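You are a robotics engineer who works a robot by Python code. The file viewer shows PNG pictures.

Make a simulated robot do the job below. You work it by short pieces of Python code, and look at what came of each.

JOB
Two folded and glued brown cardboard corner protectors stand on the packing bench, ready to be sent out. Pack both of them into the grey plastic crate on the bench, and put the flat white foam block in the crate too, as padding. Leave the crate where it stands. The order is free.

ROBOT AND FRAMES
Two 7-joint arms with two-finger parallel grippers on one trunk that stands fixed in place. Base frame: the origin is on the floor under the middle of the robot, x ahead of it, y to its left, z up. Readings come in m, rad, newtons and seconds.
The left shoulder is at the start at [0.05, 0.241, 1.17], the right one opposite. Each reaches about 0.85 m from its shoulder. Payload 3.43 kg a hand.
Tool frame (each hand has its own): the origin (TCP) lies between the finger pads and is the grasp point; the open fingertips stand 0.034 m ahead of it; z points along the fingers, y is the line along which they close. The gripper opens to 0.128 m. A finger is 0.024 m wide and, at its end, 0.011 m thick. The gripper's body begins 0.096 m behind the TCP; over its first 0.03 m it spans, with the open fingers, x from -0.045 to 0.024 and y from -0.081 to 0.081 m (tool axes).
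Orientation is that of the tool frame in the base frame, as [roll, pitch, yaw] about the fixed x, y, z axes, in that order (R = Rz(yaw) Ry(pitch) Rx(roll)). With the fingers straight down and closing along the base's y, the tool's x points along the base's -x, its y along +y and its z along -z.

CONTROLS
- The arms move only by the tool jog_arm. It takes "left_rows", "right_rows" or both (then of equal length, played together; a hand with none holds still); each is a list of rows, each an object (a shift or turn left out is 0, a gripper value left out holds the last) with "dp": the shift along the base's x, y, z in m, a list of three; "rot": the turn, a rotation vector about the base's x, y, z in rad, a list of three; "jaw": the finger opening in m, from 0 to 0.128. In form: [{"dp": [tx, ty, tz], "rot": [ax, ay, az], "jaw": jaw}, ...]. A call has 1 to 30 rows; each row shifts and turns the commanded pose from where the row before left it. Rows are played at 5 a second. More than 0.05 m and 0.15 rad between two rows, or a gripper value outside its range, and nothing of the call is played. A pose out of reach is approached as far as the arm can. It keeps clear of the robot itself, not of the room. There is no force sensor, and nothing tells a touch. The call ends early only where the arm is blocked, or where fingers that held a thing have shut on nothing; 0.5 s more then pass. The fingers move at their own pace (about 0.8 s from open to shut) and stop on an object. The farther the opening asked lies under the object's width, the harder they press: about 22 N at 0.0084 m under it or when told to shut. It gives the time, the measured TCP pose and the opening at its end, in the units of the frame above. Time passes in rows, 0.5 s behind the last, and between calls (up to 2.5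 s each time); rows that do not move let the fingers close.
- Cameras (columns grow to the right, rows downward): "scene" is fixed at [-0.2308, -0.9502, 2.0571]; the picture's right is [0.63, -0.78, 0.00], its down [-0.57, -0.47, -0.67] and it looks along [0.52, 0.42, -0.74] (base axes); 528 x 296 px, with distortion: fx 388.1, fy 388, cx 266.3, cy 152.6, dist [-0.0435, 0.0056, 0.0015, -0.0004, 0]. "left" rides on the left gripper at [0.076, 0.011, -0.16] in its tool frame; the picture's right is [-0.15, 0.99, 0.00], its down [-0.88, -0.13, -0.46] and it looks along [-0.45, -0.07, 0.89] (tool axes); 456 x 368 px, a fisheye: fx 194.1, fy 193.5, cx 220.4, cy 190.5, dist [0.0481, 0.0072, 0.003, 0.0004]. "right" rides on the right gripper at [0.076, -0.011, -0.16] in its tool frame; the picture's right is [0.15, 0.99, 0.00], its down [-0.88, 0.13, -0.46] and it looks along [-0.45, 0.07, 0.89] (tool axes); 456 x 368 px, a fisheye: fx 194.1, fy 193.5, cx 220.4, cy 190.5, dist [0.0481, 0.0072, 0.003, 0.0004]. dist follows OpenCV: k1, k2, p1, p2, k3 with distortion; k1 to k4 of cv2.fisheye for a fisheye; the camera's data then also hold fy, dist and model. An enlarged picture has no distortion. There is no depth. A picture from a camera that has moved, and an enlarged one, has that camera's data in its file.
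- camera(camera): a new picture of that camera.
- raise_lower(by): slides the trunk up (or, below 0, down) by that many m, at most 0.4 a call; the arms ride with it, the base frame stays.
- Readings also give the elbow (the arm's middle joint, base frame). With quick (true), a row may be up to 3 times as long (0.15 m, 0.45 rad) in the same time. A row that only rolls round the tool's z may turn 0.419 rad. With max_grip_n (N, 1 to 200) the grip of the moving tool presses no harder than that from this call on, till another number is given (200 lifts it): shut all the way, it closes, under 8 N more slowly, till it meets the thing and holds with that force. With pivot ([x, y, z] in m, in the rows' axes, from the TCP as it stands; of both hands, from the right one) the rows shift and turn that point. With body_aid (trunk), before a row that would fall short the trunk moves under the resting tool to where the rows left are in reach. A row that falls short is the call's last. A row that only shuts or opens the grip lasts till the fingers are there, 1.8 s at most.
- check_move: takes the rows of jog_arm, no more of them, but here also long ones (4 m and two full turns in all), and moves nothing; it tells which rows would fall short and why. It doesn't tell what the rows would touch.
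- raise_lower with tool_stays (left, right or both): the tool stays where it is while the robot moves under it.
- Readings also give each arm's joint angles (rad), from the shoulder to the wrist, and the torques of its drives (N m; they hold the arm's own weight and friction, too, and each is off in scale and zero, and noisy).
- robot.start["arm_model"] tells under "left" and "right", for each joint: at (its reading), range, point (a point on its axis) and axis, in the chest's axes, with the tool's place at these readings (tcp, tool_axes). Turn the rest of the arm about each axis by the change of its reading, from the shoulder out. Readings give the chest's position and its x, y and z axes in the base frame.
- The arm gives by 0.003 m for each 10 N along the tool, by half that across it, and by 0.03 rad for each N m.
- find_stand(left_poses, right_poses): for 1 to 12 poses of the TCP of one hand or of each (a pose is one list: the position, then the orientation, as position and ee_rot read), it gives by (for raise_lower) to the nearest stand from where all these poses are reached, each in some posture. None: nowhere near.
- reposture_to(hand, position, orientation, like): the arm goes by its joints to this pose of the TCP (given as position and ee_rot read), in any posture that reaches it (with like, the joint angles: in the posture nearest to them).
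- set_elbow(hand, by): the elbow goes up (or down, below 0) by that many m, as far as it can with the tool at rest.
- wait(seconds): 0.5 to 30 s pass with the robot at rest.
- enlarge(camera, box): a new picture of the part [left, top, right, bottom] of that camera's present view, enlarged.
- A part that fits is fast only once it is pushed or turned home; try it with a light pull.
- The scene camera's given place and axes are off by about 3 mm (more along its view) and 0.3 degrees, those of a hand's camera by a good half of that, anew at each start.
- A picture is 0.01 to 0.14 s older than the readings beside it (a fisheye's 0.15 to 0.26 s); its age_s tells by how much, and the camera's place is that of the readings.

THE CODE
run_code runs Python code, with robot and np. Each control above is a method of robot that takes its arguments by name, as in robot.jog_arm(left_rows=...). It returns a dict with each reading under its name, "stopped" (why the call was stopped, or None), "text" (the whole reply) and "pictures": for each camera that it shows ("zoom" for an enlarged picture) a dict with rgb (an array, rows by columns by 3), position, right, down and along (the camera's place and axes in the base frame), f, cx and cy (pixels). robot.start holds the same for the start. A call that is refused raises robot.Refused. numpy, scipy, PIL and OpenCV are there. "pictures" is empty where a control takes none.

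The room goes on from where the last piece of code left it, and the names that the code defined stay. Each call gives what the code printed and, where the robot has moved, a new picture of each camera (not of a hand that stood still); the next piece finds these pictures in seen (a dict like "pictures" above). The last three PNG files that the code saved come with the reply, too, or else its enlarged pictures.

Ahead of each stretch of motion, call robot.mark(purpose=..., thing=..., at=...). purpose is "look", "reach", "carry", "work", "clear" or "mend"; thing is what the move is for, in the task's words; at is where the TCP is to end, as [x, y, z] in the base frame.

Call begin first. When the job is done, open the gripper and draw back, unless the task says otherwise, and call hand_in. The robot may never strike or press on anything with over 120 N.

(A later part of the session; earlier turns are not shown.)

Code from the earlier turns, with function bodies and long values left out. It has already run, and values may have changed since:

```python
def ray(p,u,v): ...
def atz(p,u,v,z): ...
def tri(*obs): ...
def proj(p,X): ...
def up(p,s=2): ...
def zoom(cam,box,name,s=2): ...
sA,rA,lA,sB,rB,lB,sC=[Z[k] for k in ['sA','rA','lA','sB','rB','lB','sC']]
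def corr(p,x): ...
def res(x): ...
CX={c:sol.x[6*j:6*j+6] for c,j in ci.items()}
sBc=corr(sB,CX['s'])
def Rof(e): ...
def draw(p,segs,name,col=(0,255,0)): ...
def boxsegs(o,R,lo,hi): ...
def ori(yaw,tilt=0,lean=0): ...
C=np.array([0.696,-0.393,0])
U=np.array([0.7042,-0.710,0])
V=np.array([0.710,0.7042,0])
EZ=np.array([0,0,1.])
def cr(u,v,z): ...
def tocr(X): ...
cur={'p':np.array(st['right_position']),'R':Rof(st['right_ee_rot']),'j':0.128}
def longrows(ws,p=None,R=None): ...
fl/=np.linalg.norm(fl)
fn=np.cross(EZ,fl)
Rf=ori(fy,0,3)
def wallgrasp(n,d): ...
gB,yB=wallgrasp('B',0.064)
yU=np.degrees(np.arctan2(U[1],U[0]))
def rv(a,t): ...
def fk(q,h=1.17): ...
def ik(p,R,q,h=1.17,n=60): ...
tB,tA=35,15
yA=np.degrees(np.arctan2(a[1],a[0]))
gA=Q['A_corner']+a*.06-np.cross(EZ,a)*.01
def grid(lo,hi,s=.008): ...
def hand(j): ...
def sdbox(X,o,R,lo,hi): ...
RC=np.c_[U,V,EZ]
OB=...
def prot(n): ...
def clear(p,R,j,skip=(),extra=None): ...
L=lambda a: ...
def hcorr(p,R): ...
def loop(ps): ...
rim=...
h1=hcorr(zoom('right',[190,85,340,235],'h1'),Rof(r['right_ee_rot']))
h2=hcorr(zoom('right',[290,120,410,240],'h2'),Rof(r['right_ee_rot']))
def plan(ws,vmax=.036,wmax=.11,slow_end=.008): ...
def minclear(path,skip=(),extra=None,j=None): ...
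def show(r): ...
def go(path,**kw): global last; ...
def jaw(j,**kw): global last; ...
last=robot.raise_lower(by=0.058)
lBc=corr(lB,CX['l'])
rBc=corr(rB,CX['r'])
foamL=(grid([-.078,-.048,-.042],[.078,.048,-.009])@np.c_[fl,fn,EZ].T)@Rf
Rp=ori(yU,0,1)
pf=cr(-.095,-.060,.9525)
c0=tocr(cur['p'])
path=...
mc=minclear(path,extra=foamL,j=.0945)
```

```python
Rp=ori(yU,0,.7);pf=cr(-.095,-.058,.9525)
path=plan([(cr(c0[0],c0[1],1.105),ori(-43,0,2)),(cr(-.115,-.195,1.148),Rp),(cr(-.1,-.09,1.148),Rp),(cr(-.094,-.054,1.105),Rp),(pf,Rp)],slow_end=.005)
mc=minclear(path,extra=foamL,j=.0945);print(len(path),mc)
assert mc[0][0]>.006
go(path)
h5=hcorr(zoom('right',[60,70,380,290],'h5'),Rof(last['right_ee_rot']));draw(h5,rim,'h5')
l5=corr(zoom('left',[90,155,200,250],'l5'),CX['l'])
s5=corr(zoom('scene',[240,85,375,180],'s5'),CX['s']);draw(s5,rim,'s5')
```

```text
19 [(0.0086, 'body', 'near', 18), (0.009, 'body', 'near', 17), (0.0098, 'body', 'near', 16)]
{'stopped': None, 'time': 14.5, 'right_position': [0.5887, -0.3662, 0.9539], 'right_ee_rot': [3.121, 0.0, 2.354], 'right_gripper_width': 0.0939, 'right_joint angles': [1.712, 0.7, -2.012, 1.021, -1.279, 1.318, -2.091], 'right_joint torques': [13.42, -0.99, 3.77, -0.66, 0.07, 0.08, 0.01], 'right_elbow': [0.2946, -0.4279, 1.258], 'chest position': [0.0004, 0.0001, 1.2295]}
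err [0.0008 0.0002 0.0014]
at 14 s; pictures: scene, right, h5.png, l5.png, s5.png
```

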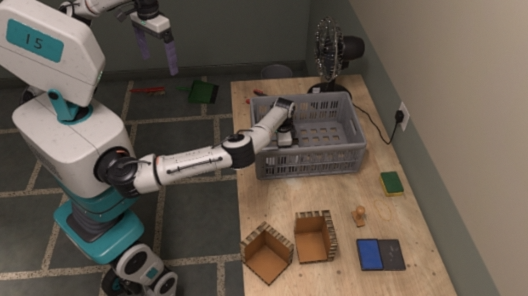

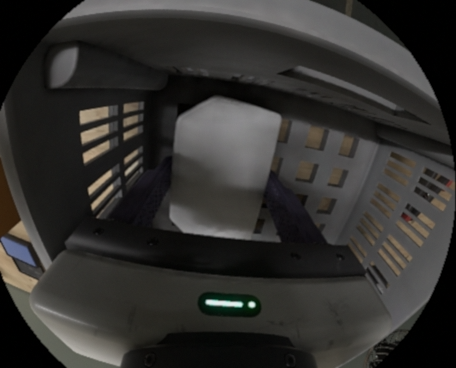

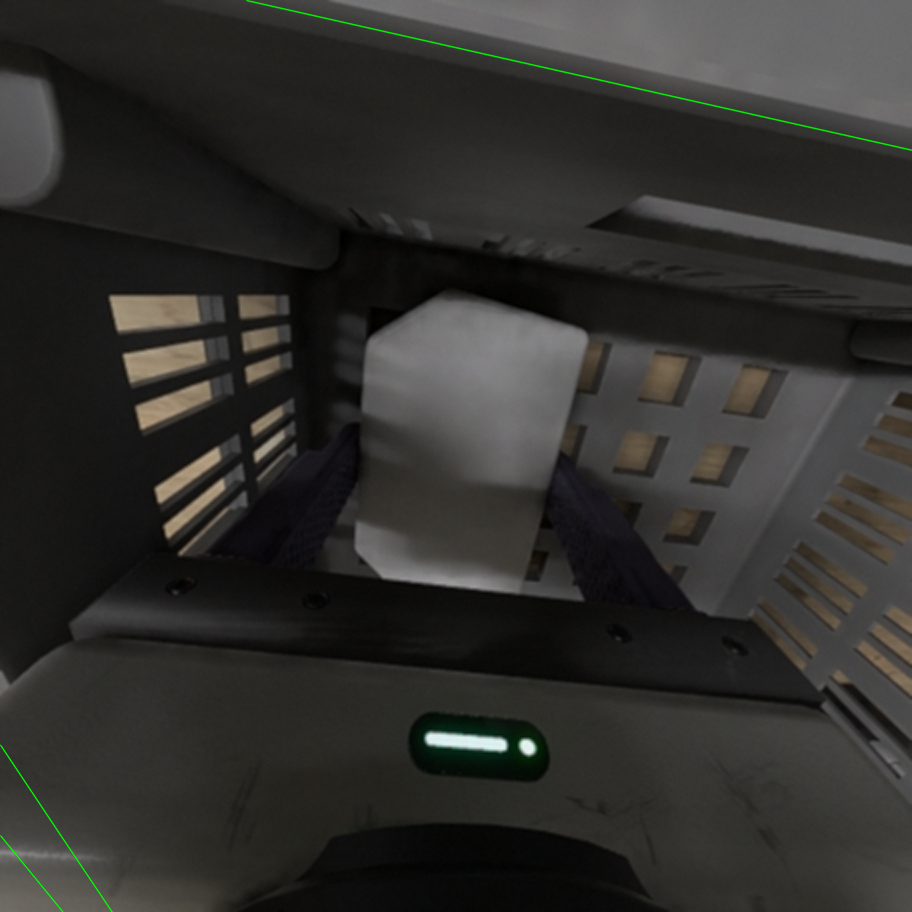

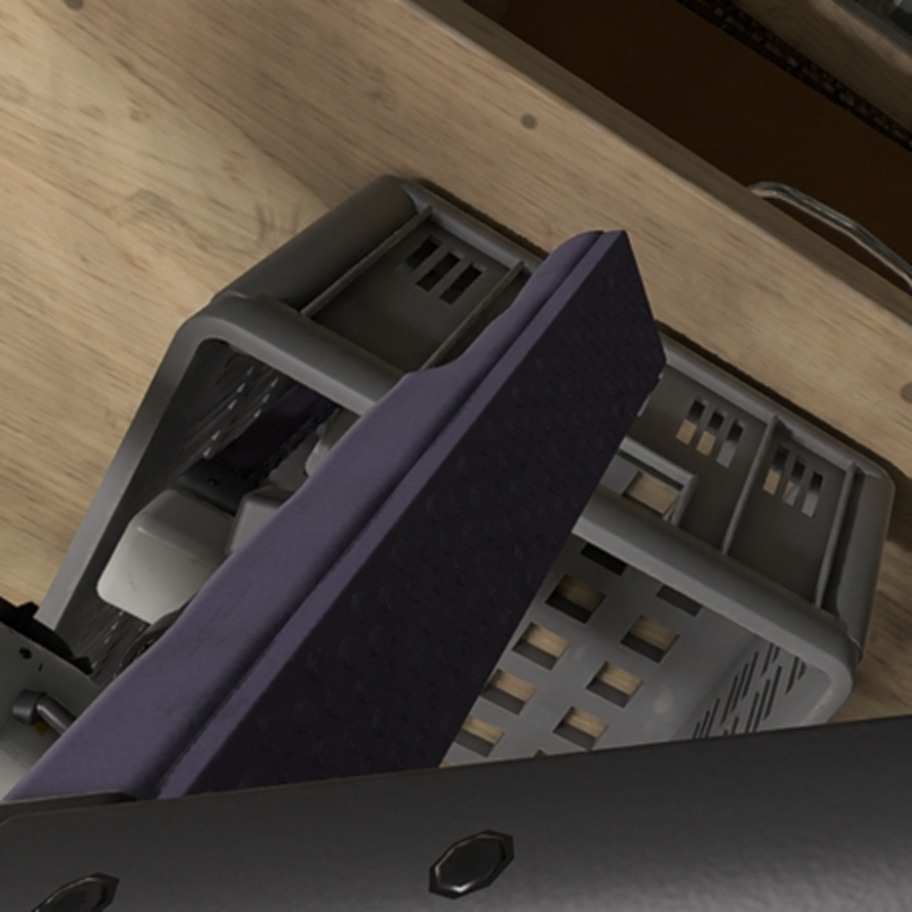

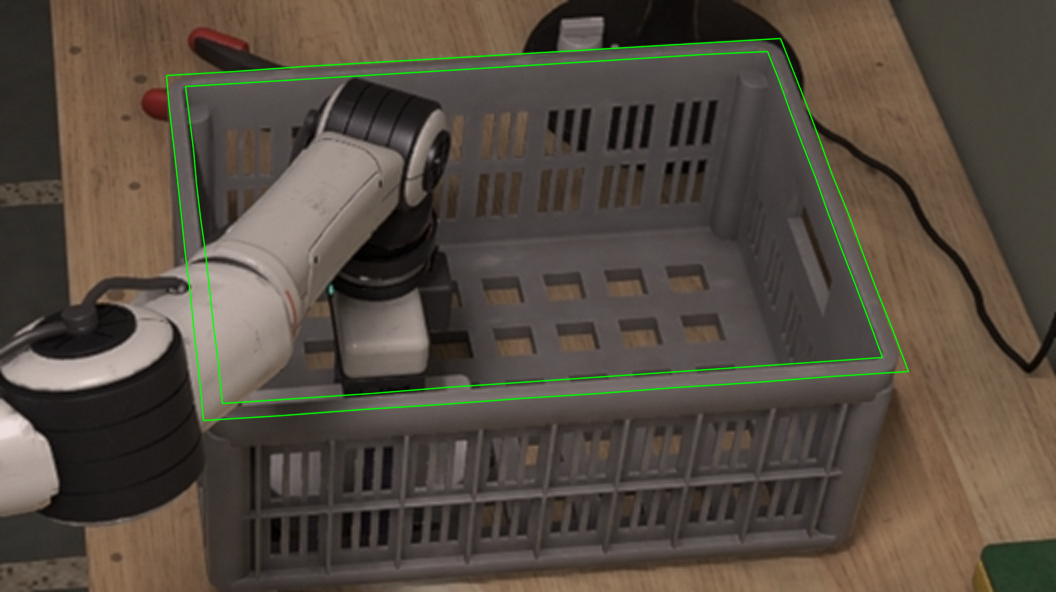

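```python
for a,b in zip([(742,363),(787,371),(764,419),(721,410)],[(345,343),(386,352),(355,400),(316,391)]):
    X,e=tri((h5,*a),(h2,*b));print(tocr(X),e)
for a,b in zip([(654,350),(701,357),(685,406),(637,400)],[(818,428),(868,439),(838,494),(790,484)]):
    X,e=tri((h5,*a),(h1,*b));print(tocr(X),e)
for a in [(858,375),(735,612),(302,300),(310,445),(500,262),(850,318),(850,340),(340,255)]: print(tocr(atz(h5,*a,.91)))
```

```text
[-0.1608  0.078   0.9134] [0.003, 0.003]
[-0.161   0.0992  0.9166] [0.0031, 0.0031]
[-0.1174  0.2045  0.8029] [0.0018, 0.0018]
[-0.1305  0.1077  0.8776] [0.003, 0.003]
[-0.1597  0.0377  0.9025] [0.0029, 0.0029]
[-0.16    0.064   0.9018] [0.003, 0.003]
[-0.1295  0.0856  0.8748] [0.0027, 0.0027]
[-0.1323  0.0432  0.895 ] [0.0026, 0.0026]
[-0.1667  0.1461  0.91  ]
[-0.001   0.1609  0.91  ]
[-0.1599 -0.1386  0.91  ]
[-0.0879 -0.1368  0.91  ]
[-0.1887 -0.0499  0.91  ]
[-0.1911  0.1249  0.91  ]
[-0.1818  0.1312  0.91  ]
[-0.1807 -0.1213  0.91  ]
at 14 s; pictures: none, as the robot has not moved
```

```python
robot.mark(purpose='clear',thing='flat white foam block',at=L(cr(-.095,-.056,1.12)))
jaw(0.106)
RB=ori(yB,tB);gB[2]=1.003
path=plan([(cr(-.095,-.055,1.10),ori(yU),.106),(cr(-.09,-.10,1.148),ori(yU,5),.09),(cr(-.075,-.30,1.125),ori(yB,28),.055),(gB+EZ*.06-U*.02,RB),(gB,RB)])
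mc=minclear(path);print(len(path),mc);print([clear(p,R,j)[0] for p,R,j in path])
k=next(i for i,w in enumerate(path) if w[0][2]>1.11);print(k)
print(robot.check_move(right_rows=longrows(path))['text'])
```

```text
{'stopped': None, 'time': 15.3, 'right_position': [0.5875, -0.3675, 0.952], 'right_ee_rot': [3.132, 0.0, 2.351], 'right_gripper_width': 0.1055, 'right_joint angles': [1.71, 0.695, -2.014, 1.016, -1.279, 1.323, -2.091], 'right_joint torques': [15.68, -1.37, 4.6, -1.77, 0.03, 0.08, 0.01], 'right_elbow': [0.297, -0.4261, 1.253], 'chest position': [0.0005, 0.0002, 1.2294]}
21 [(0.0064, 'f-', 'near', 0), (0.0075, 'f-', 'near', 1), (0.0088, 'f-', 'near', 2)]
[(0.0064, 'f-', 'near'), (0.0075, 'f-', 'near'), (0.0088, 'f-', 'near'), (0.0097, 'f-', 'near'), (0.012, 'f-', 'near'), (0.0155, 'f-', 'near'), (0.0329, 'f-', 'near'), (0.0404, 'f-', 'near'), (0.0454, 'f+', 'near'), (0.0341, 'f+', 'near'), (0.0399, 'f+', 'near'), (0.0682, 'f+', 'near'), (0.0855, 'f-', 'BL'), (0.0646, 'f-', 'BL'), (0.0487, 'f-', 'BL'), (0.0315, 'f-', 'BL'), (0.0193, 'f-', 'BL'), (0.0174, 'f-', 'BL'), (0.0174, 'f-', 'BL'), (0.0175, 'f+', 'BL'), (0.0147, 'f-', 'BR')]
5
every row is in reach
at 15 s; pictures: scene, right
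```

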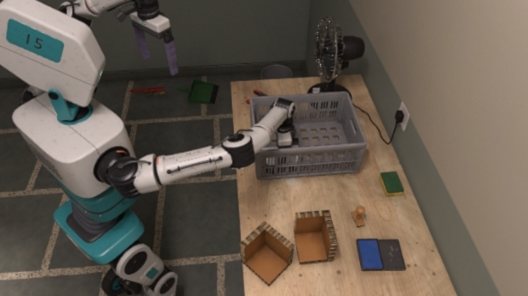

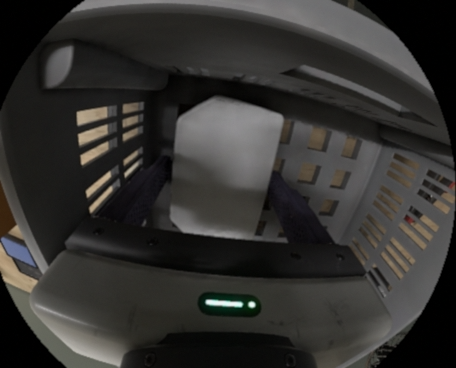

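```python
path=plan([(cr(-.095,-.055,1.125),ori(yU),.106)],slow_end=.025);print(minclear(path));go(path)
h6=hcorr(zoom('right',[150,100,330,240],'h6'),Rof(last['right_ee_rot']))
robot.mark(purpose='reach',thing='brown cardboard corner protector',at=L(gB))
path=plan([(cr(-.09,-.12,1.142),ori(yU,7),.09),(cr(-.075,-.30,1.125),ori(yB,28),.055),(gB+EZ*.06-U*.02,RB),(gB,RB)])
mc=minclear(path);print(len(path),mc);assert mc[0][0]>.01
go(path)
sg=sum([boxsegs(*OB[n]) for n in('BL','BR','BF','AL','AR','AF')],[])
h7=hcorr(zoom('right',[100,60,320,260],'h7'),Rof(last['right_ee_rot']));draw(h7,sg[:36],'h7')
s7=corr(zoom('scene',[225,180,365,290],'s7'),CX['s']);draw(s7,sg,'s7')
```

```text
[(0.006, 'f-', 'near', 0), (0.0066, 'f-', 'near', 1), (0.0074, 'f-', 'near', 2)]
{'stopped': None, 'time': 17.3, 'right_position': [0.5924, -0.3635, 1.1251], 'right_ee_rot': [3.138, 0.0, 2.352], 'right_gripper_width': 0.1055, 'right_joint angles': [1.976, 0.618, -1.965, 0.867, -1.222, 1.667, -2.15], 'right_joint torques': [14.85, -2.68, 4.02, -2.0, -0.02, 0.02, -0.04], 'right_elbow': [0.2944, -0.4053, 1.3211], 'chest position': [0.0007, 0.0, 1.2295]}
err [0.0023 0.0008 0.0001]
16 [(0.0147, 'f-', 'BR', 15), (0.0174, 'f-', 'BL', 12), (0.0174, 'f-', 'BL', 13)]
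{'stopped': None, 'time': 21.0, 'right_position': [0.3937, -0.6291, 1.0033], 'right_ee_rot': [3.139, 0.608, 2.36], 'right_gripper_width': 0.0558, 'right_joint angles': [2.211, 1.864, -2.161, 1.913, -2.201, 1.271, -2.211], 'right_joint torques': [4.26, -6.84, 6.28, 1.49, -0.57, -0.39, 0.01], 'right_elbow': [-0.0011, -0.543, 1.1757], 'chest position': [-0.0008, -0.0012, 1.2269]}
err [0.0007 0.0005 0.0003]
at 21 s; pictures: scene, right, h6.png, h7.png, s7.png
```

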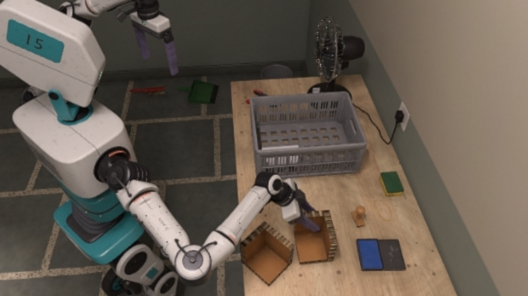

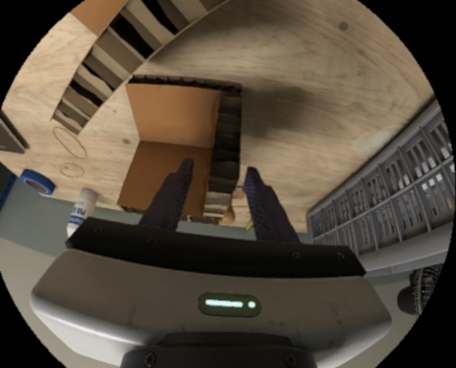

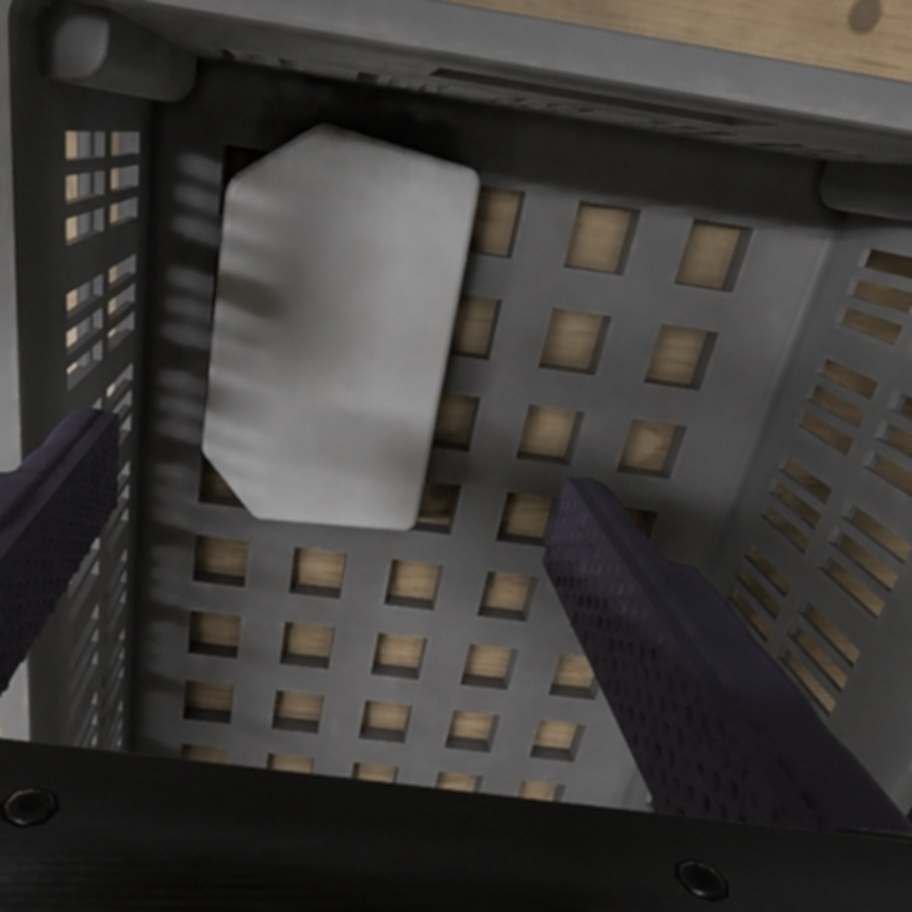

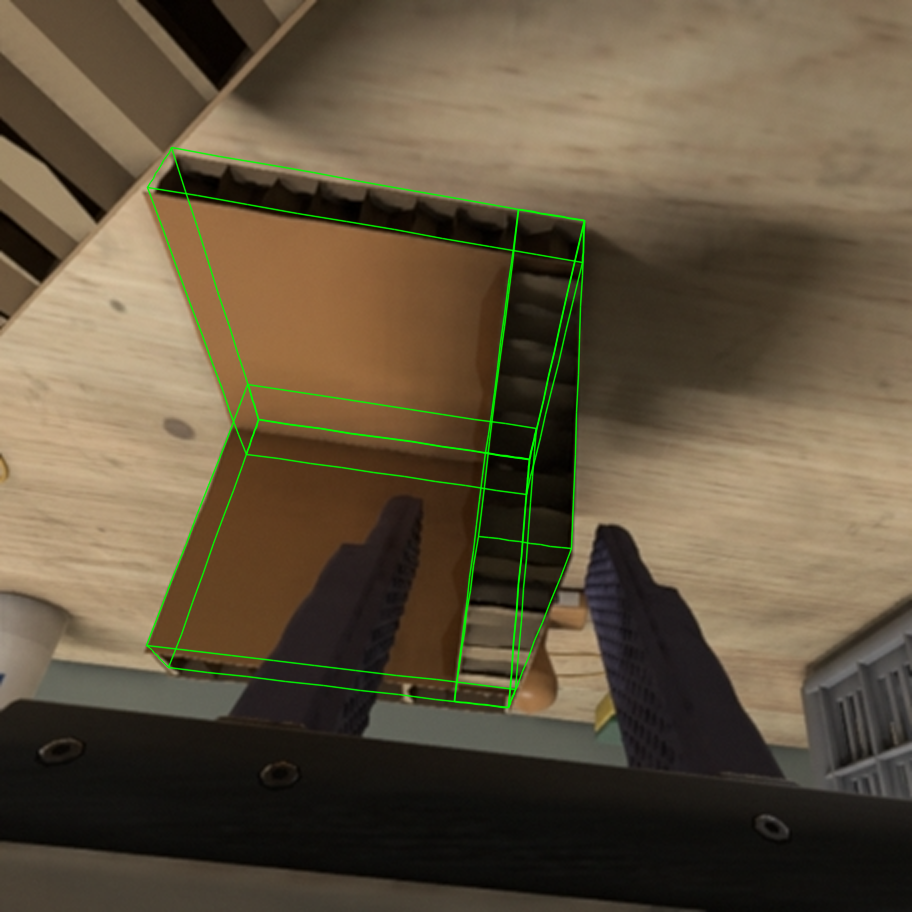

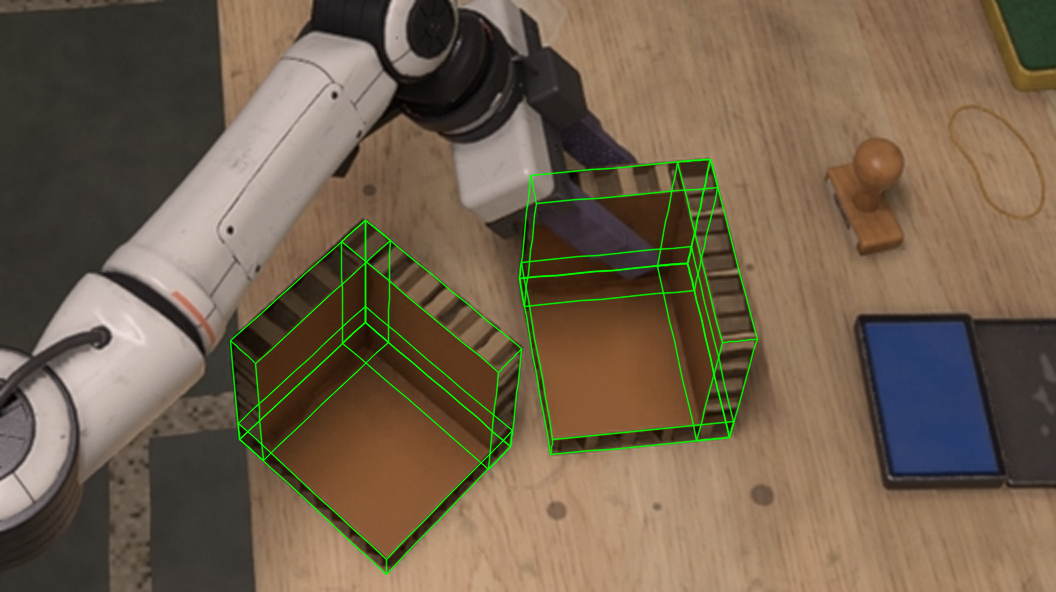

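```python
for a in[(325,124),(480,175),(414,529),(255,518),(202,450),(228,182)]:print(tocr(atz(h6,*a,.943)))
print('walls',[tocr(atz(h6,*a,.91)).round(3) for a in[(152,130),(133,740),(835,230),(735,530),(400,88),(800,160)]])
jaw(0.0,max_grip_n=14)
OB['foam']=(C,RC,[-.175,-.107,.91],[-.016,-.008,.943])
def load(n,g,R):
    X=np.concatenate([grid(OB[n+k][2],OB[n+k][3])@OB[n+k][1].T+OB[n+k][0] for k in'LRF']);return (X-g)@R
BL_=load('B',gB,RB);RBp=ori(yU,tB);pB=cr(.05,-.005,1.0135);c0=tocr(gB)
path=plan([(cr(c0[0],c0[1]+.003,1.05),RB),(cr(-.04,-.32,1.155),RBp),(cr(-.03,-.19,1.205),RBp),(cr(0,-.04,1.205),RBp),(cr(.025,-.003,1.165),RBp),(pB+EZ*.05,RBp),(pB,RBp)],slow_end=.004)
print(len(path),minclear(path,('BL','BR','BF'),BL_,.02))
print([clear(p,R,.02,('BL','BR','BF'),BL_)[0] for p,R,j in path])
print(robot.check_move(right_rows=longrows(path))['text'])
```

```text
[-0.1726 -0.0705  0.943 ]
[-0.1647 -0.0123  0.943 ]
[-0.0219 -0.0099  0.943 ]
[-0.017  -0.0797  0.943 ]
[-0.0448 -0.1048  0.943 ]
[-0.1488 -0.1029  0.943 ]
walls [array([-0.161, -0.137,  0.91 ]), array([ 0.14 , -0.134,  0.91 ]), array([-0.166,  0.142,  0.91 ]), array([-0.03 ,  0.149,  0.91 ]), array([-0.189, -0.044,  0.91 ]), array([-0.188,  0.118,  0.91 ])]
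{'stopped': None, 'time': 22.7, 'right_position': [0.3937, -0.629, 1.0033], 'right_ee_rot': [3.139, 0.608, 2.36], 'right_gripper_width': 0.0205, 'right_joint angles': [2.211, 1.864, -2.161, 1.913, -2.201, 1.271, -2.211], 'right_joint torques': [3.81, -7.32, 6.28, 1.2, -0.54, -0.35, -0.01], 'right_elbow': [0.0004, -0.5448, 1.1766], 'chest position': [-0.0007, -0.0012, 1.2269]}
24 [(0.0198, 'load', 'near', 14), (0.021, 'load', 'foam', 20), (0.021, 'load', 'foam', 21)]
[(0.023, 'load', 'AF'), (0.0231, 'load', 'AR'), (0.0233, 'load', 'AR'), (0.0259, 'load', 'AR'), (0.038, 'load', 'AR'), (0.0634, 'load', 'AR'), (0.092, 'load', 'AR'), (0.1015, 'load', 'near'), (0.0709, 'load', 'near'), (0.0427, 'load', 'near'), (0.029, 'load', 'near'), (0.029, 'load', 'near'), (0.029, 'load', 'near'), (0.029, 'load', 'near'), (0.0198, 'load', 'near'), (0.0228, 'load', 'near'), (0.0225, 'load', 'near'), (0.0217, 'load', 'near'), (0.0212, 'load', 'near'), (0.021, 'load', 'near'), (0.021, 'load', 'foam'), (0.021, 'load', 'foam'), (0.021, 'load', 'foam'), (0.021, 'load', 'foam')]
every row is in reach
at 23 s; pictures: scene, right
```

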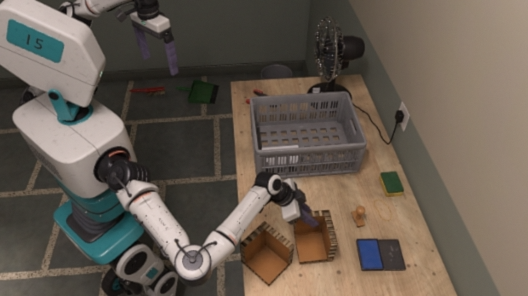

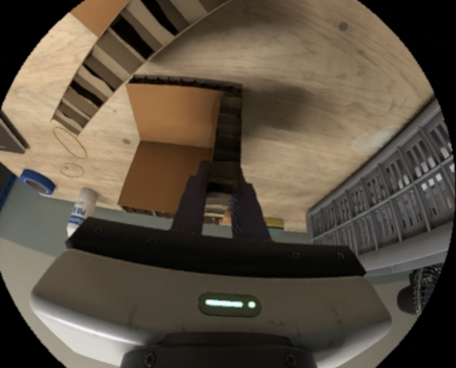

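```python
robot.mark(purpose='carry',thing='brown cardboard corner protector',at=L(pB))
go(path)
def moved(n,g,Rg,p,R):
    M=R@Rg.T;return {n+k:(p+M@(OB[n+k][0]-g),M@OB[n+k][1],OB[n+k][2],OB[n+k][3]) for k in'LRF'}
Bn=moved('B',gB,RB,np.array(last['right_position']),Rof(last['right_ee_rot']));sg=sum([boxsegs(*o) for o in Bn.values()],[])
h8=hcorr(zoom('right',[100,60,320,260],'h8'),Rof(last['right_ee_rot']));draw(h8,sg,'h8')
s8=corr(zoom('scene',[240,85,375,180],'s8'),CX['s']);draw(s8,rim+sg,'s8')
```

```text
{'stopped': None, 'time': 27.7, 'right_position': [0.7279, -0.4319, 1.0159], 'right_ee_rot': [3.139, 0.614, 2.353], 'right_gripper_width': 0.0205, 'right_joint angles': [1.649, 0.468, -1.927, 0.66, -1.822, 1.107, -2.025], 'right_joint torques': [14.31, -0.91, 2.57, -0.66, 0.05, -0.13, 0.11], 'right_elbow': [0.3338, -0.3637, 1.2469], 'chest position': [-0.0001, 0.0, 1.2293]}
err [0.0002 0.0001 0.0024]
at 28 s; pictures: scene, right, h8.png, s8.png
```

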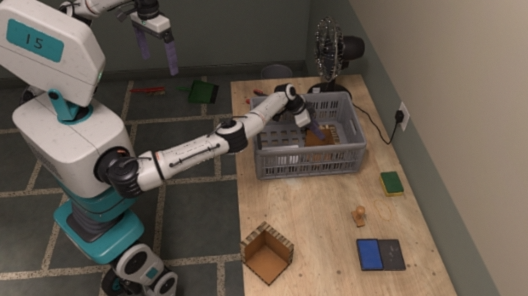

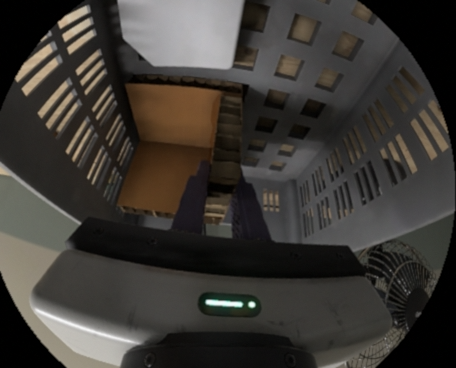

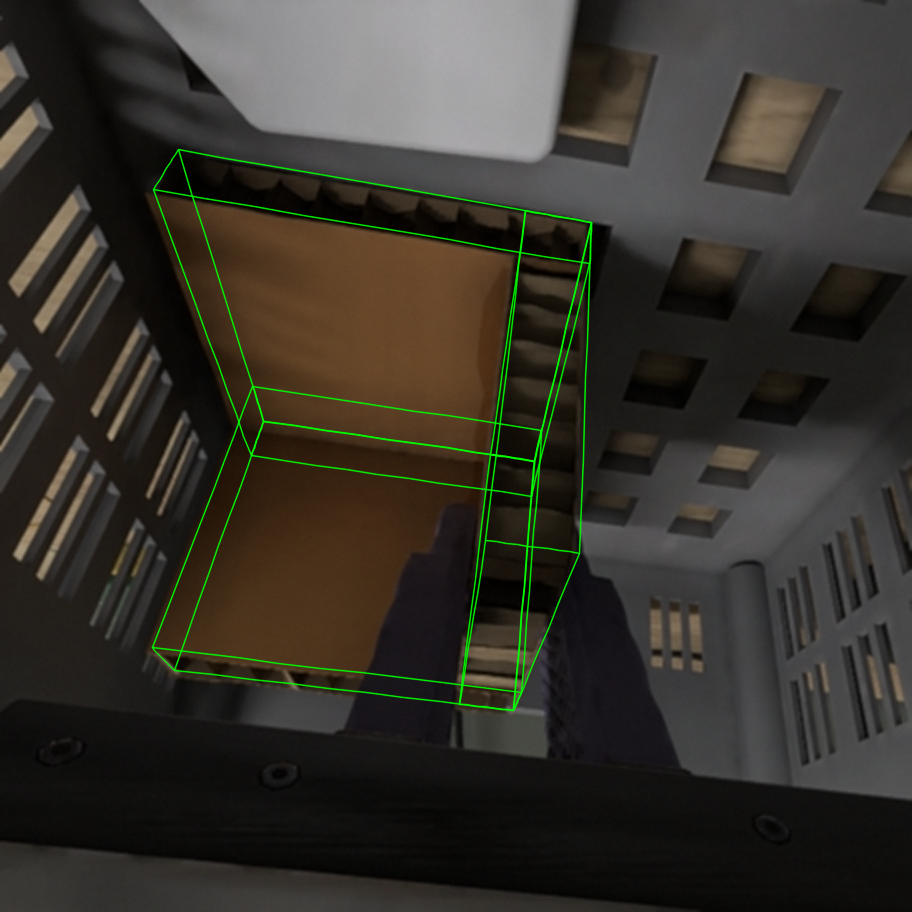

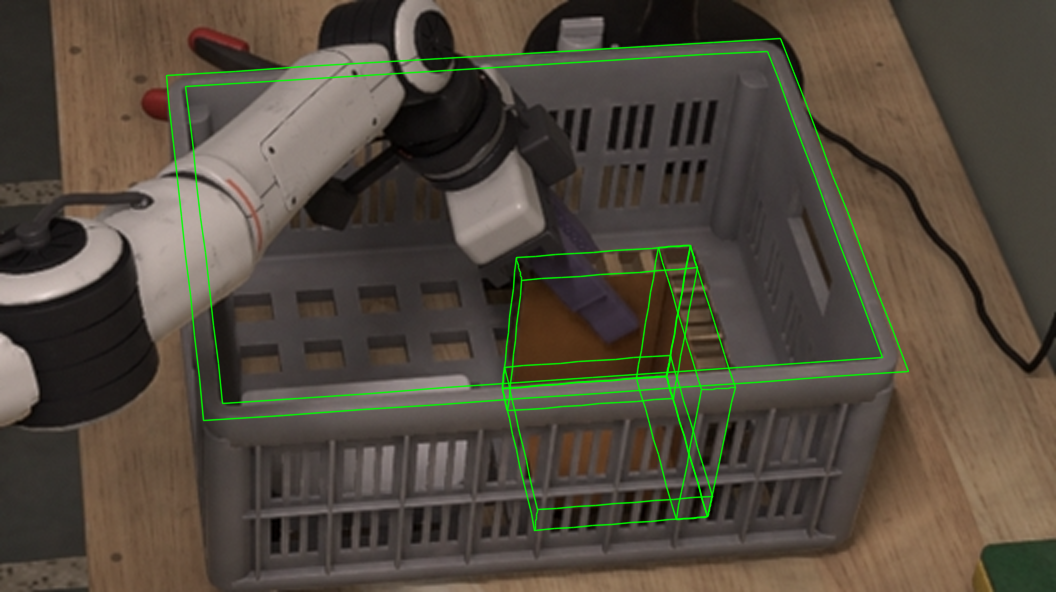

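```python
for a,b in zip([(745,72),(705,181),(682,238),(762,249),(737,319),(657,310),(822,262),(790,331)],[(508,491),(497,541),(392,558),(442,564),(433,609),(384,603),(487,570),(478,614)]):
    X,e=tri((h8,*a),(h6,*b));print(tocr(X),e)
OB.update(moved('B',gB,RB,pB,RBp))
tA=30;gA[2]=1.007;RA=ori(yA,tA);RAp=ori(yU,tA);pA=cr(-.08,.102,1.018)
AL_=load('A',gA,RA)
print(clear(pA,RAp,.032,('AL','AR','AF'),AL_)[:8])
upB=cr(.01,-.005,1.115)
wsA=[(cr(-.03,-.12,1.135),ori(-55,33),.055),(cr(-.10,-.31,1.095),ori(-80,31)),(gA+EZ*.06-RA[:,2]*[.03,.03,0],RA),(gA,RA)]
c0=tocr(gA);print(c0)
wsA2=[(gA+EZ*.04,RA),(cr(-.145,-.34,1.115),ori(-78,tA)),(cr(-.125,-.21,1.21),ori(-58,tA)),(cr(-.10,-.04,1.21),RAp),(cr(-.085,.06,1.17),RAp),(pA+EZ*.065,RAp),(pA,RAp)]
print(robot.check_move(right_rows=longrows([(upB,RBp)]+wsA+wsA2))['text'])
```

```text
[-0.129  -0.0353  1.1703] [0.0007, 0.0007]
[0.013  0.0483 0.8639] [0.0009, 0.0009]
[-0.1212 -0.0391  1.1543] [0.0146, 0.0146]
[-0.1014 -0.0266  1.1167] [0.0111, 0.0111]
[-0.0718 -0.0141  1.0776] [0.0157, 0.0157]
[-0.0654 -0.021   1.0676] [0.0186, 0.0186]
[-0.0814 -0.0076  1.0789] [0.0091, 0.0091]
[-0.057   0.003   1.0539] [0.013, 0.013]
[(0.0, 'f+', 'far'), (0.0095, 'load', 'foam'), (0.0161, 'body', 'far'), (0.025, 'load', 'far'), (0.0253, 'load', 'BF'), (0.0253, 'load', 'BL'), (0.0413, 'body', 'left'), (0.0425, 'cam', 'left')]
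[-0.1594 -0.4453  1.007 ]
every row is in reach
at 28 s; pictures: scene
```

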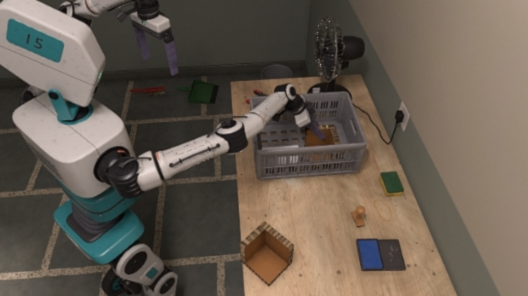

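```python
robot.mark(purpose='clear',thing='brown cardboard corner protector',at=L(upB))
jaw(0.055)
path=plan([(upB,RBp)],slow_end=.025);mc=minclear(path);print(mc);assert mc[0][0]>.01;go(path)
h9=hcorr(zoom('right',[100,40,380,240],'h9'),Rof(last['right_ee_rot']))
robot.mark(purpose='reach',thing='second brown cardboard corner protector',at=L(gA))
path=plan(wsA);mc=minclear(path);print(len(path),mc);assert mc[0][0]>.01
t=robot.check_move(right_rows=longrows(path+wsA2))['text'];print(t);assert 'every row' in t
go(path)
sg=sum([boxsegs(*OB[n]) for n in('AL','AR','AF')],[])
h10=hcorr(zoom('right',[100,60,320,260],'h10'),Rof(last['right_ee_rot']));draw(h10,sg,'h10')
s10=corr(zoom('scene',[205,180,345,290],'s10'),CX['s']);draw(s10,sg,'s10')
```

```text
{'stopped': None, 'time': 28.7, 'right_position': [0.7289, -0.432, 1.0134], 'right_ee_rot': [3.139, 0.608, 2.351], 'right_gripper_width': 0.0545, 'right_joint angles': [1.644, 0.463, -1.923, 0.646, -1.813, 1.107, -2.037], 'right_joint torques': [17.77, 0.1, 3.12, -1.47, -0.54, -0.29, 0.03], 'right_elbow': [0.3379, -0.3648, 1.2454], 'chest position': [-0.0002, 0.0, 1.2292]}
[(0.0175, 'f+', 'BL', 0), (0.0175, 'f+', 'BL', 1), (0.0175, 'f+', 'BL', 2)]
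{'stopped': None, 'time': 30.2, 'right_position': [0.7018, -0.4035, 1.1144], 'right_ee_rot': [3.139, 0.608, 2.351], 'right_gripper_width': 0.0545, 'right_joint angles': [1.861, 0.546, -1.909, 0.913, -1.819, 1.319, -1.958], 'right_joint torques': [16.02, -1.82, 4.38, -1.89, -0.49, -0.18, -0.05], 'right_elbow': [0.3147, -0.3856, 1.2994], 'chest position': [-0.0001, 0.0, 1.2293]}
err [ 0.0023  0.0001 -0.0006]
20 [(0.0147, 'f+', 'AR', 16), (0.015, 'f+', 'AR', 17), (0.0164, 'f+', 'AR', 18)]
every row is in reach
{'stopped': None, 'time': 34.5, 'right_position': [0.2672, -0.5925, 1.0069], 'right_ee_rot': [3.14, 0.528, 1.504], 'right_gripper_width': 0.0545, 'right_joint angles': [1.812, 1.862, -1.824, 2.154, -2.142, 1.768, -1.262], 'right_joint torques': [3.08, -2.23, 5.5, 0.83, -0.51, 0.09, -0.05], 'right_elbow': [-0.0186, -0.5457, 1.2036], 'chest position': [0.0003, 0.0005, 1.2277]}
err [-0.0004  0.0009 -0.0001]
at 35 s; pictures: scene, right, h9.png, h10.png, s10.png
```

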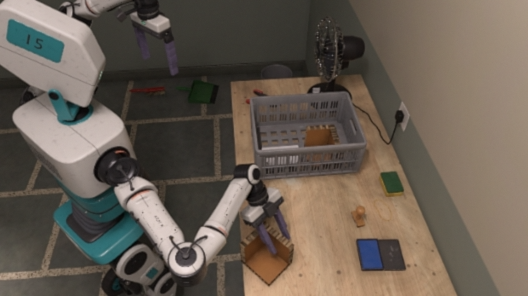

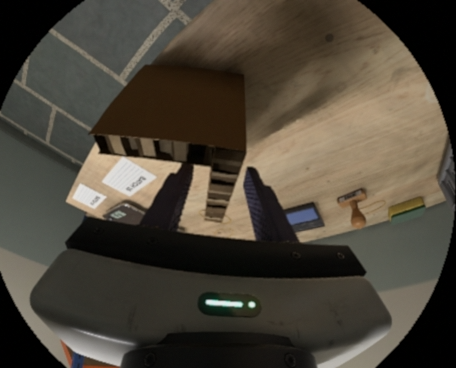

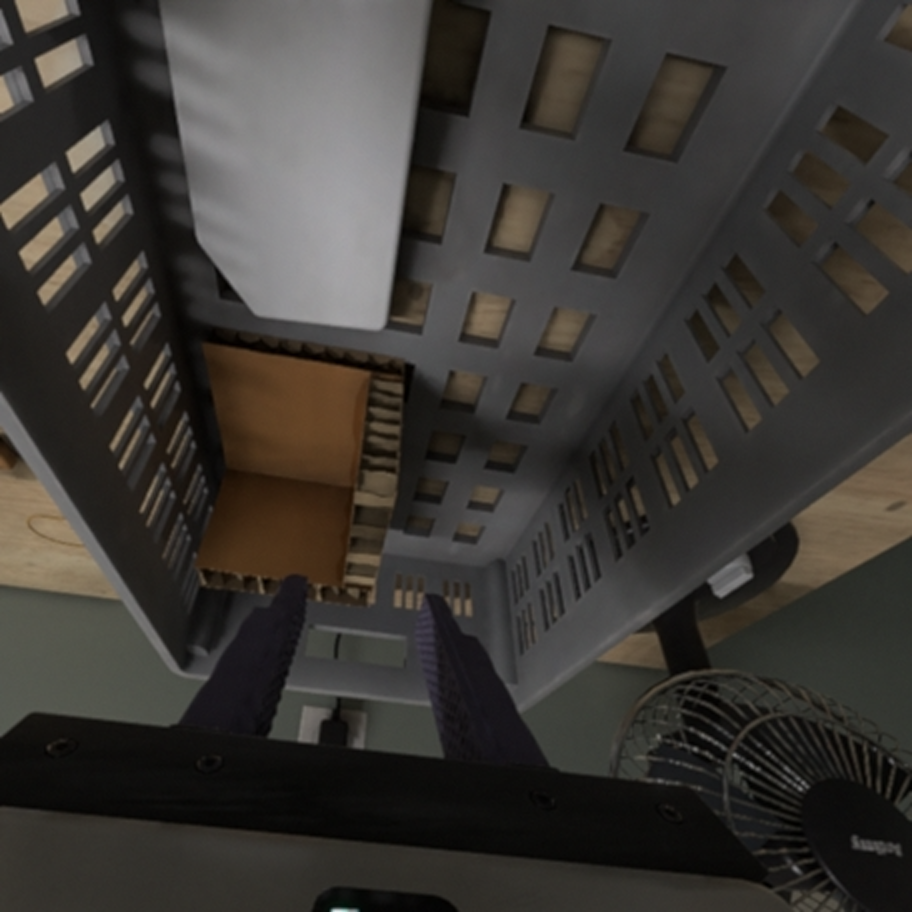

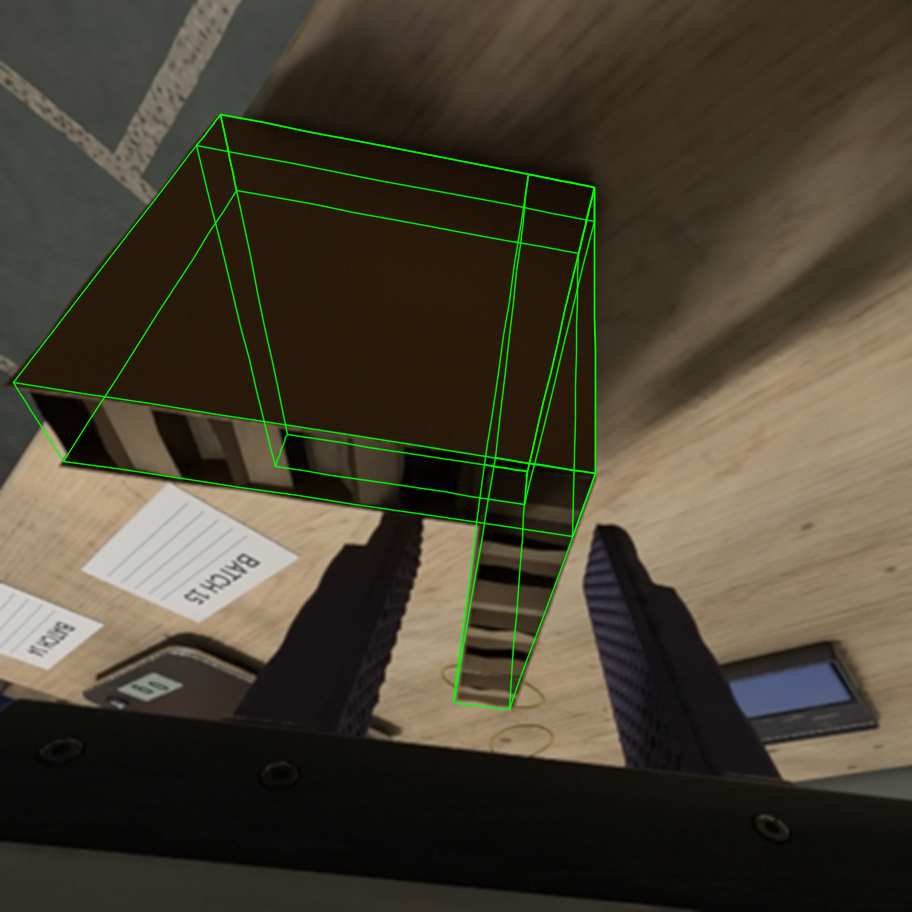

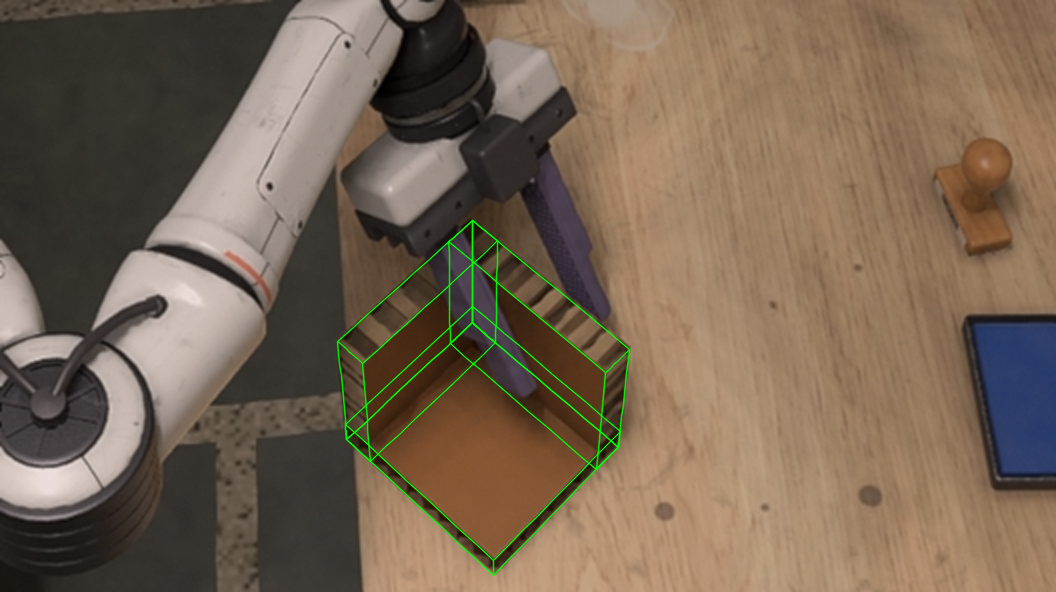

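```python
for z in(1.072,1.068):
  print('far rim outer',[tocr(atz(h9,*a,z)).round(4) for a in[(912,426),(740,548),(535,709)]])
  print('h2 far rim outer',[tocr(atz(h2,*a,z)).round(4) for a in[(905,440),(478,912)]])
  print('near rim inner',[tocr(atz(h9,*a,z)).round(4) for a in[(0,390),(170,655)]],[tocr(atz(h6,*a,z)).round(4) for a in[(10,100),(18,400),(28,730)]])
print('far floor',[tocr(atz(h9,*a,.912)).round(4) for a in[(860,8),(700,250),(590,440)]])
print('foam',[tocr(atz(h9,*a,.944)).round(4) for a in[(433,2),(388,322)]])
print('post',[ (tocr(X),e) for X,e in[tri((h8,765,575),(h9,503,566))]])
jaw(0.0,max_grip_n=14)
pA=cr(-.082,.099,1.019)
wsA2=[(gA+EZ*.04,RA),(cr(-.145,-.34,1.115),ori(-78,tA)),(cr(-.125,-.21,1.21),ori(-58,tA)),(cr(-.10,-.04,1.21),RAp),(cr(-.086,.06,1.17),RAp),(pA+EZ*.065,RAp),(pA,RAp)]
path=plan(wsA2,slow_end=.004);sk=('AL','AR','AF')
print(len(path),[clear(p,R,.02,sk,AL_)[0] for p,R,j in path])
print(robot.check_move(right_rows=longrows(path))['text'])
```

```text
far rim outer [array([-0.0824,  0.1487,  1.072 ]), array([-0.0266,  0.147 ,  1.072 ]), array([0.1734, 0.1573, 1.072 ])]
h2 far rim outer [array([-0.1827,  0.1371,  1.072 ]), array([0.0433, 0.1394, 1.072 ])]
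near rim inner [array([-0.0442, -0.1362,  1.072 ]), array([ 0.1544, -0.1358,  1.072 ])] [array([-0.1664, -0.1372,  1.072 ]), array([-0.0989, -0.1371,  1.072 ]), array([ 0.0065, -0.1366,  1.072 ])]
far rim outer [array([-0.0805,  0.1537,  1.068 ]), array([-0.0231,  0.152 ,  1.068 ]), array([0.183 , 0.1625, 1.068 ])]
h2 far rim outer [array([-0.1825,  0.1441,  1.068 ]), array([0.0472, 0.1464, 1.068 ])]
near rim inner [array([-0.0412, -0.1398,  1.068 ]), array([ 0.1635, -0.1395,  1.068 ])] [array([-0.1663, -0.1386,  1.068 ]), array([-0.0975, -0.1385,  1.068 ]), array([ 0.0098, -0.138 ,  1.068 ])]
far floor [array([-0.1377,  0.1448,  0.912 ]), array([-0.0687,  0.1429,  0.912 ]), array([0.0384, 0.1508, 0.912 ])]
foam [array([-0.1212, -0.0102,  0.944 ]), array([-0.0265, -0.0091,  0.944 ])]
post [(array([0.1824, 0.1476, 0.9138]), [0.0018, 0.0018])]
{'stopped': None, 'time': 36.4, 'right_position': [0.2681, -0.5928, 1.0063], 'right_ee_rot': [3.14, 0.528, 1.503], 'right_gripper_width': 0.0204, 'right_joint angles': [1.812, 1.861, -1.826, 2.154, -2.14, 1.768, -1.258], 'right_joint torques': [2.78, -2.8, 5.44, 0.49, -0.55, 0.19, 0.0], 'right_elbow': [-0.0158, -0.5439, 1.2068], 'chest position': [0.0003, 0.0005, 1.2277]}
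27 [(0.1742, 'cam', 'left'), (0.1791, 'cam', 'left'), (0.1823, 'cam', 'left'), (0.1754, 'cam', 'left'), (0.1606, 'body', 'near'), (0.1483, 'body', 'near'), (0.1293, 'load', 'left'), (0.1079, 'load', 'left'), (0.0864, 'load', 'left'), (0.0658, 'load', 'left'), (0.0436, 'load', 'near'), (0.03, 'load', 'near'), (0.03, 'load', 'near'), (0.03, 'load', 'near'), (0.03, 'load', 'near'), (0.0304, 'load', 'near'), (0.0385, 'load', 'left'), (0.0373, 'load', 'left'), (0.0402, 'load', 'left'), (0.0288, 'load', 'BL'), (0.0206, 'f+', 'far'), (0.0113, 'f+', 'far'), (0.009, 'f+', 'far'), (0.0065, 'load', 'foam'), (0.0065, 'load', 'foam'), (0.0065, 'load', 'foam'), (0.0065, 'load', 'foam')]
every row is in reach
at 36 s; pictures: scene, right
```

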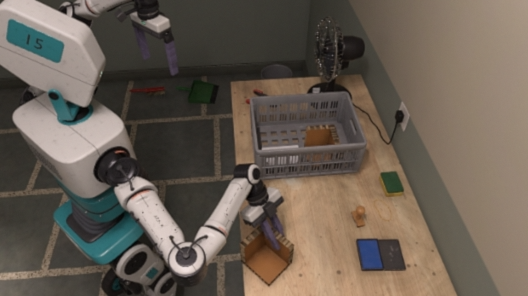

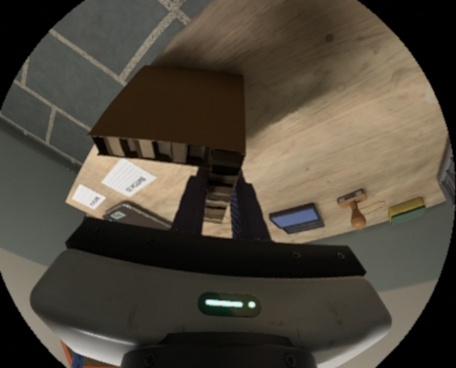

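```python
pA=cr(-.082,.0995,1.019)
robot.mark(purpose='carry',thing='second brown cardboard corner protector',at=L(pA))
path=plan(wsA2[:5]+[(pA+EZ*.085-V*.002,RAp),(pA+EZ*.055,RAp)],slow_end=.012);mc=minclear(path,sk,AL_,.02);print(mc);assert mc[0][0]>.007
go(path)
An=moved('A',gA,RA,np.array(last['right_position']),Rof(last['right_ee_rot']));sg=boxsegs(*An['AL'])+boxsegs(*An['AR'])
print(tocr(np.array(last['right_position'])))
h11=hcorr(zoom('right',[70,20,370,270],'h11'),Rof(last['right_ee_rot']));draw(h11,sg+rim+[(cr(-.17,-.009,.943),cr(-.02,-.009,.943))],'h11')
s11=corr(zoom('scene',[240,75,375,180],'s11'),CX['s'])
l11=corr(zoom('left',[120,180,210,250],'l11'),CX['l'])
```

```text
[(0.0085, 'f+', 'far', 23), (0.0121, 'f+', 'far', 22), (0.0176, 'f+', 'far', 21)]
{'stopped': None, 'time': 41.8, 'right_position': [0.7104, -0.2634, 1.0746], 'right_ee_rot': [3.14, 0.521, 2.353], 'right_gripper_width': 0.0204, 'right_joint angles': [1.698, 0.262, -1.676, 0.747, -1.932, 1.457, -1.854], 'right_joint torques': [17.31, -0.57, 3.88, -0.61, -0.5, -0.05, -0.03], 'right_elbow': [0.3514, -0.302, 1.2645], 'chest position': [0.0003, 0.0005, 1.2281]}
err [0.0015 0.0013 0.0006]
[-0.0819  0.1015  1.0746]
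at 42 s; pictures: scene, right, h11.png, s11.png, l11.png
```

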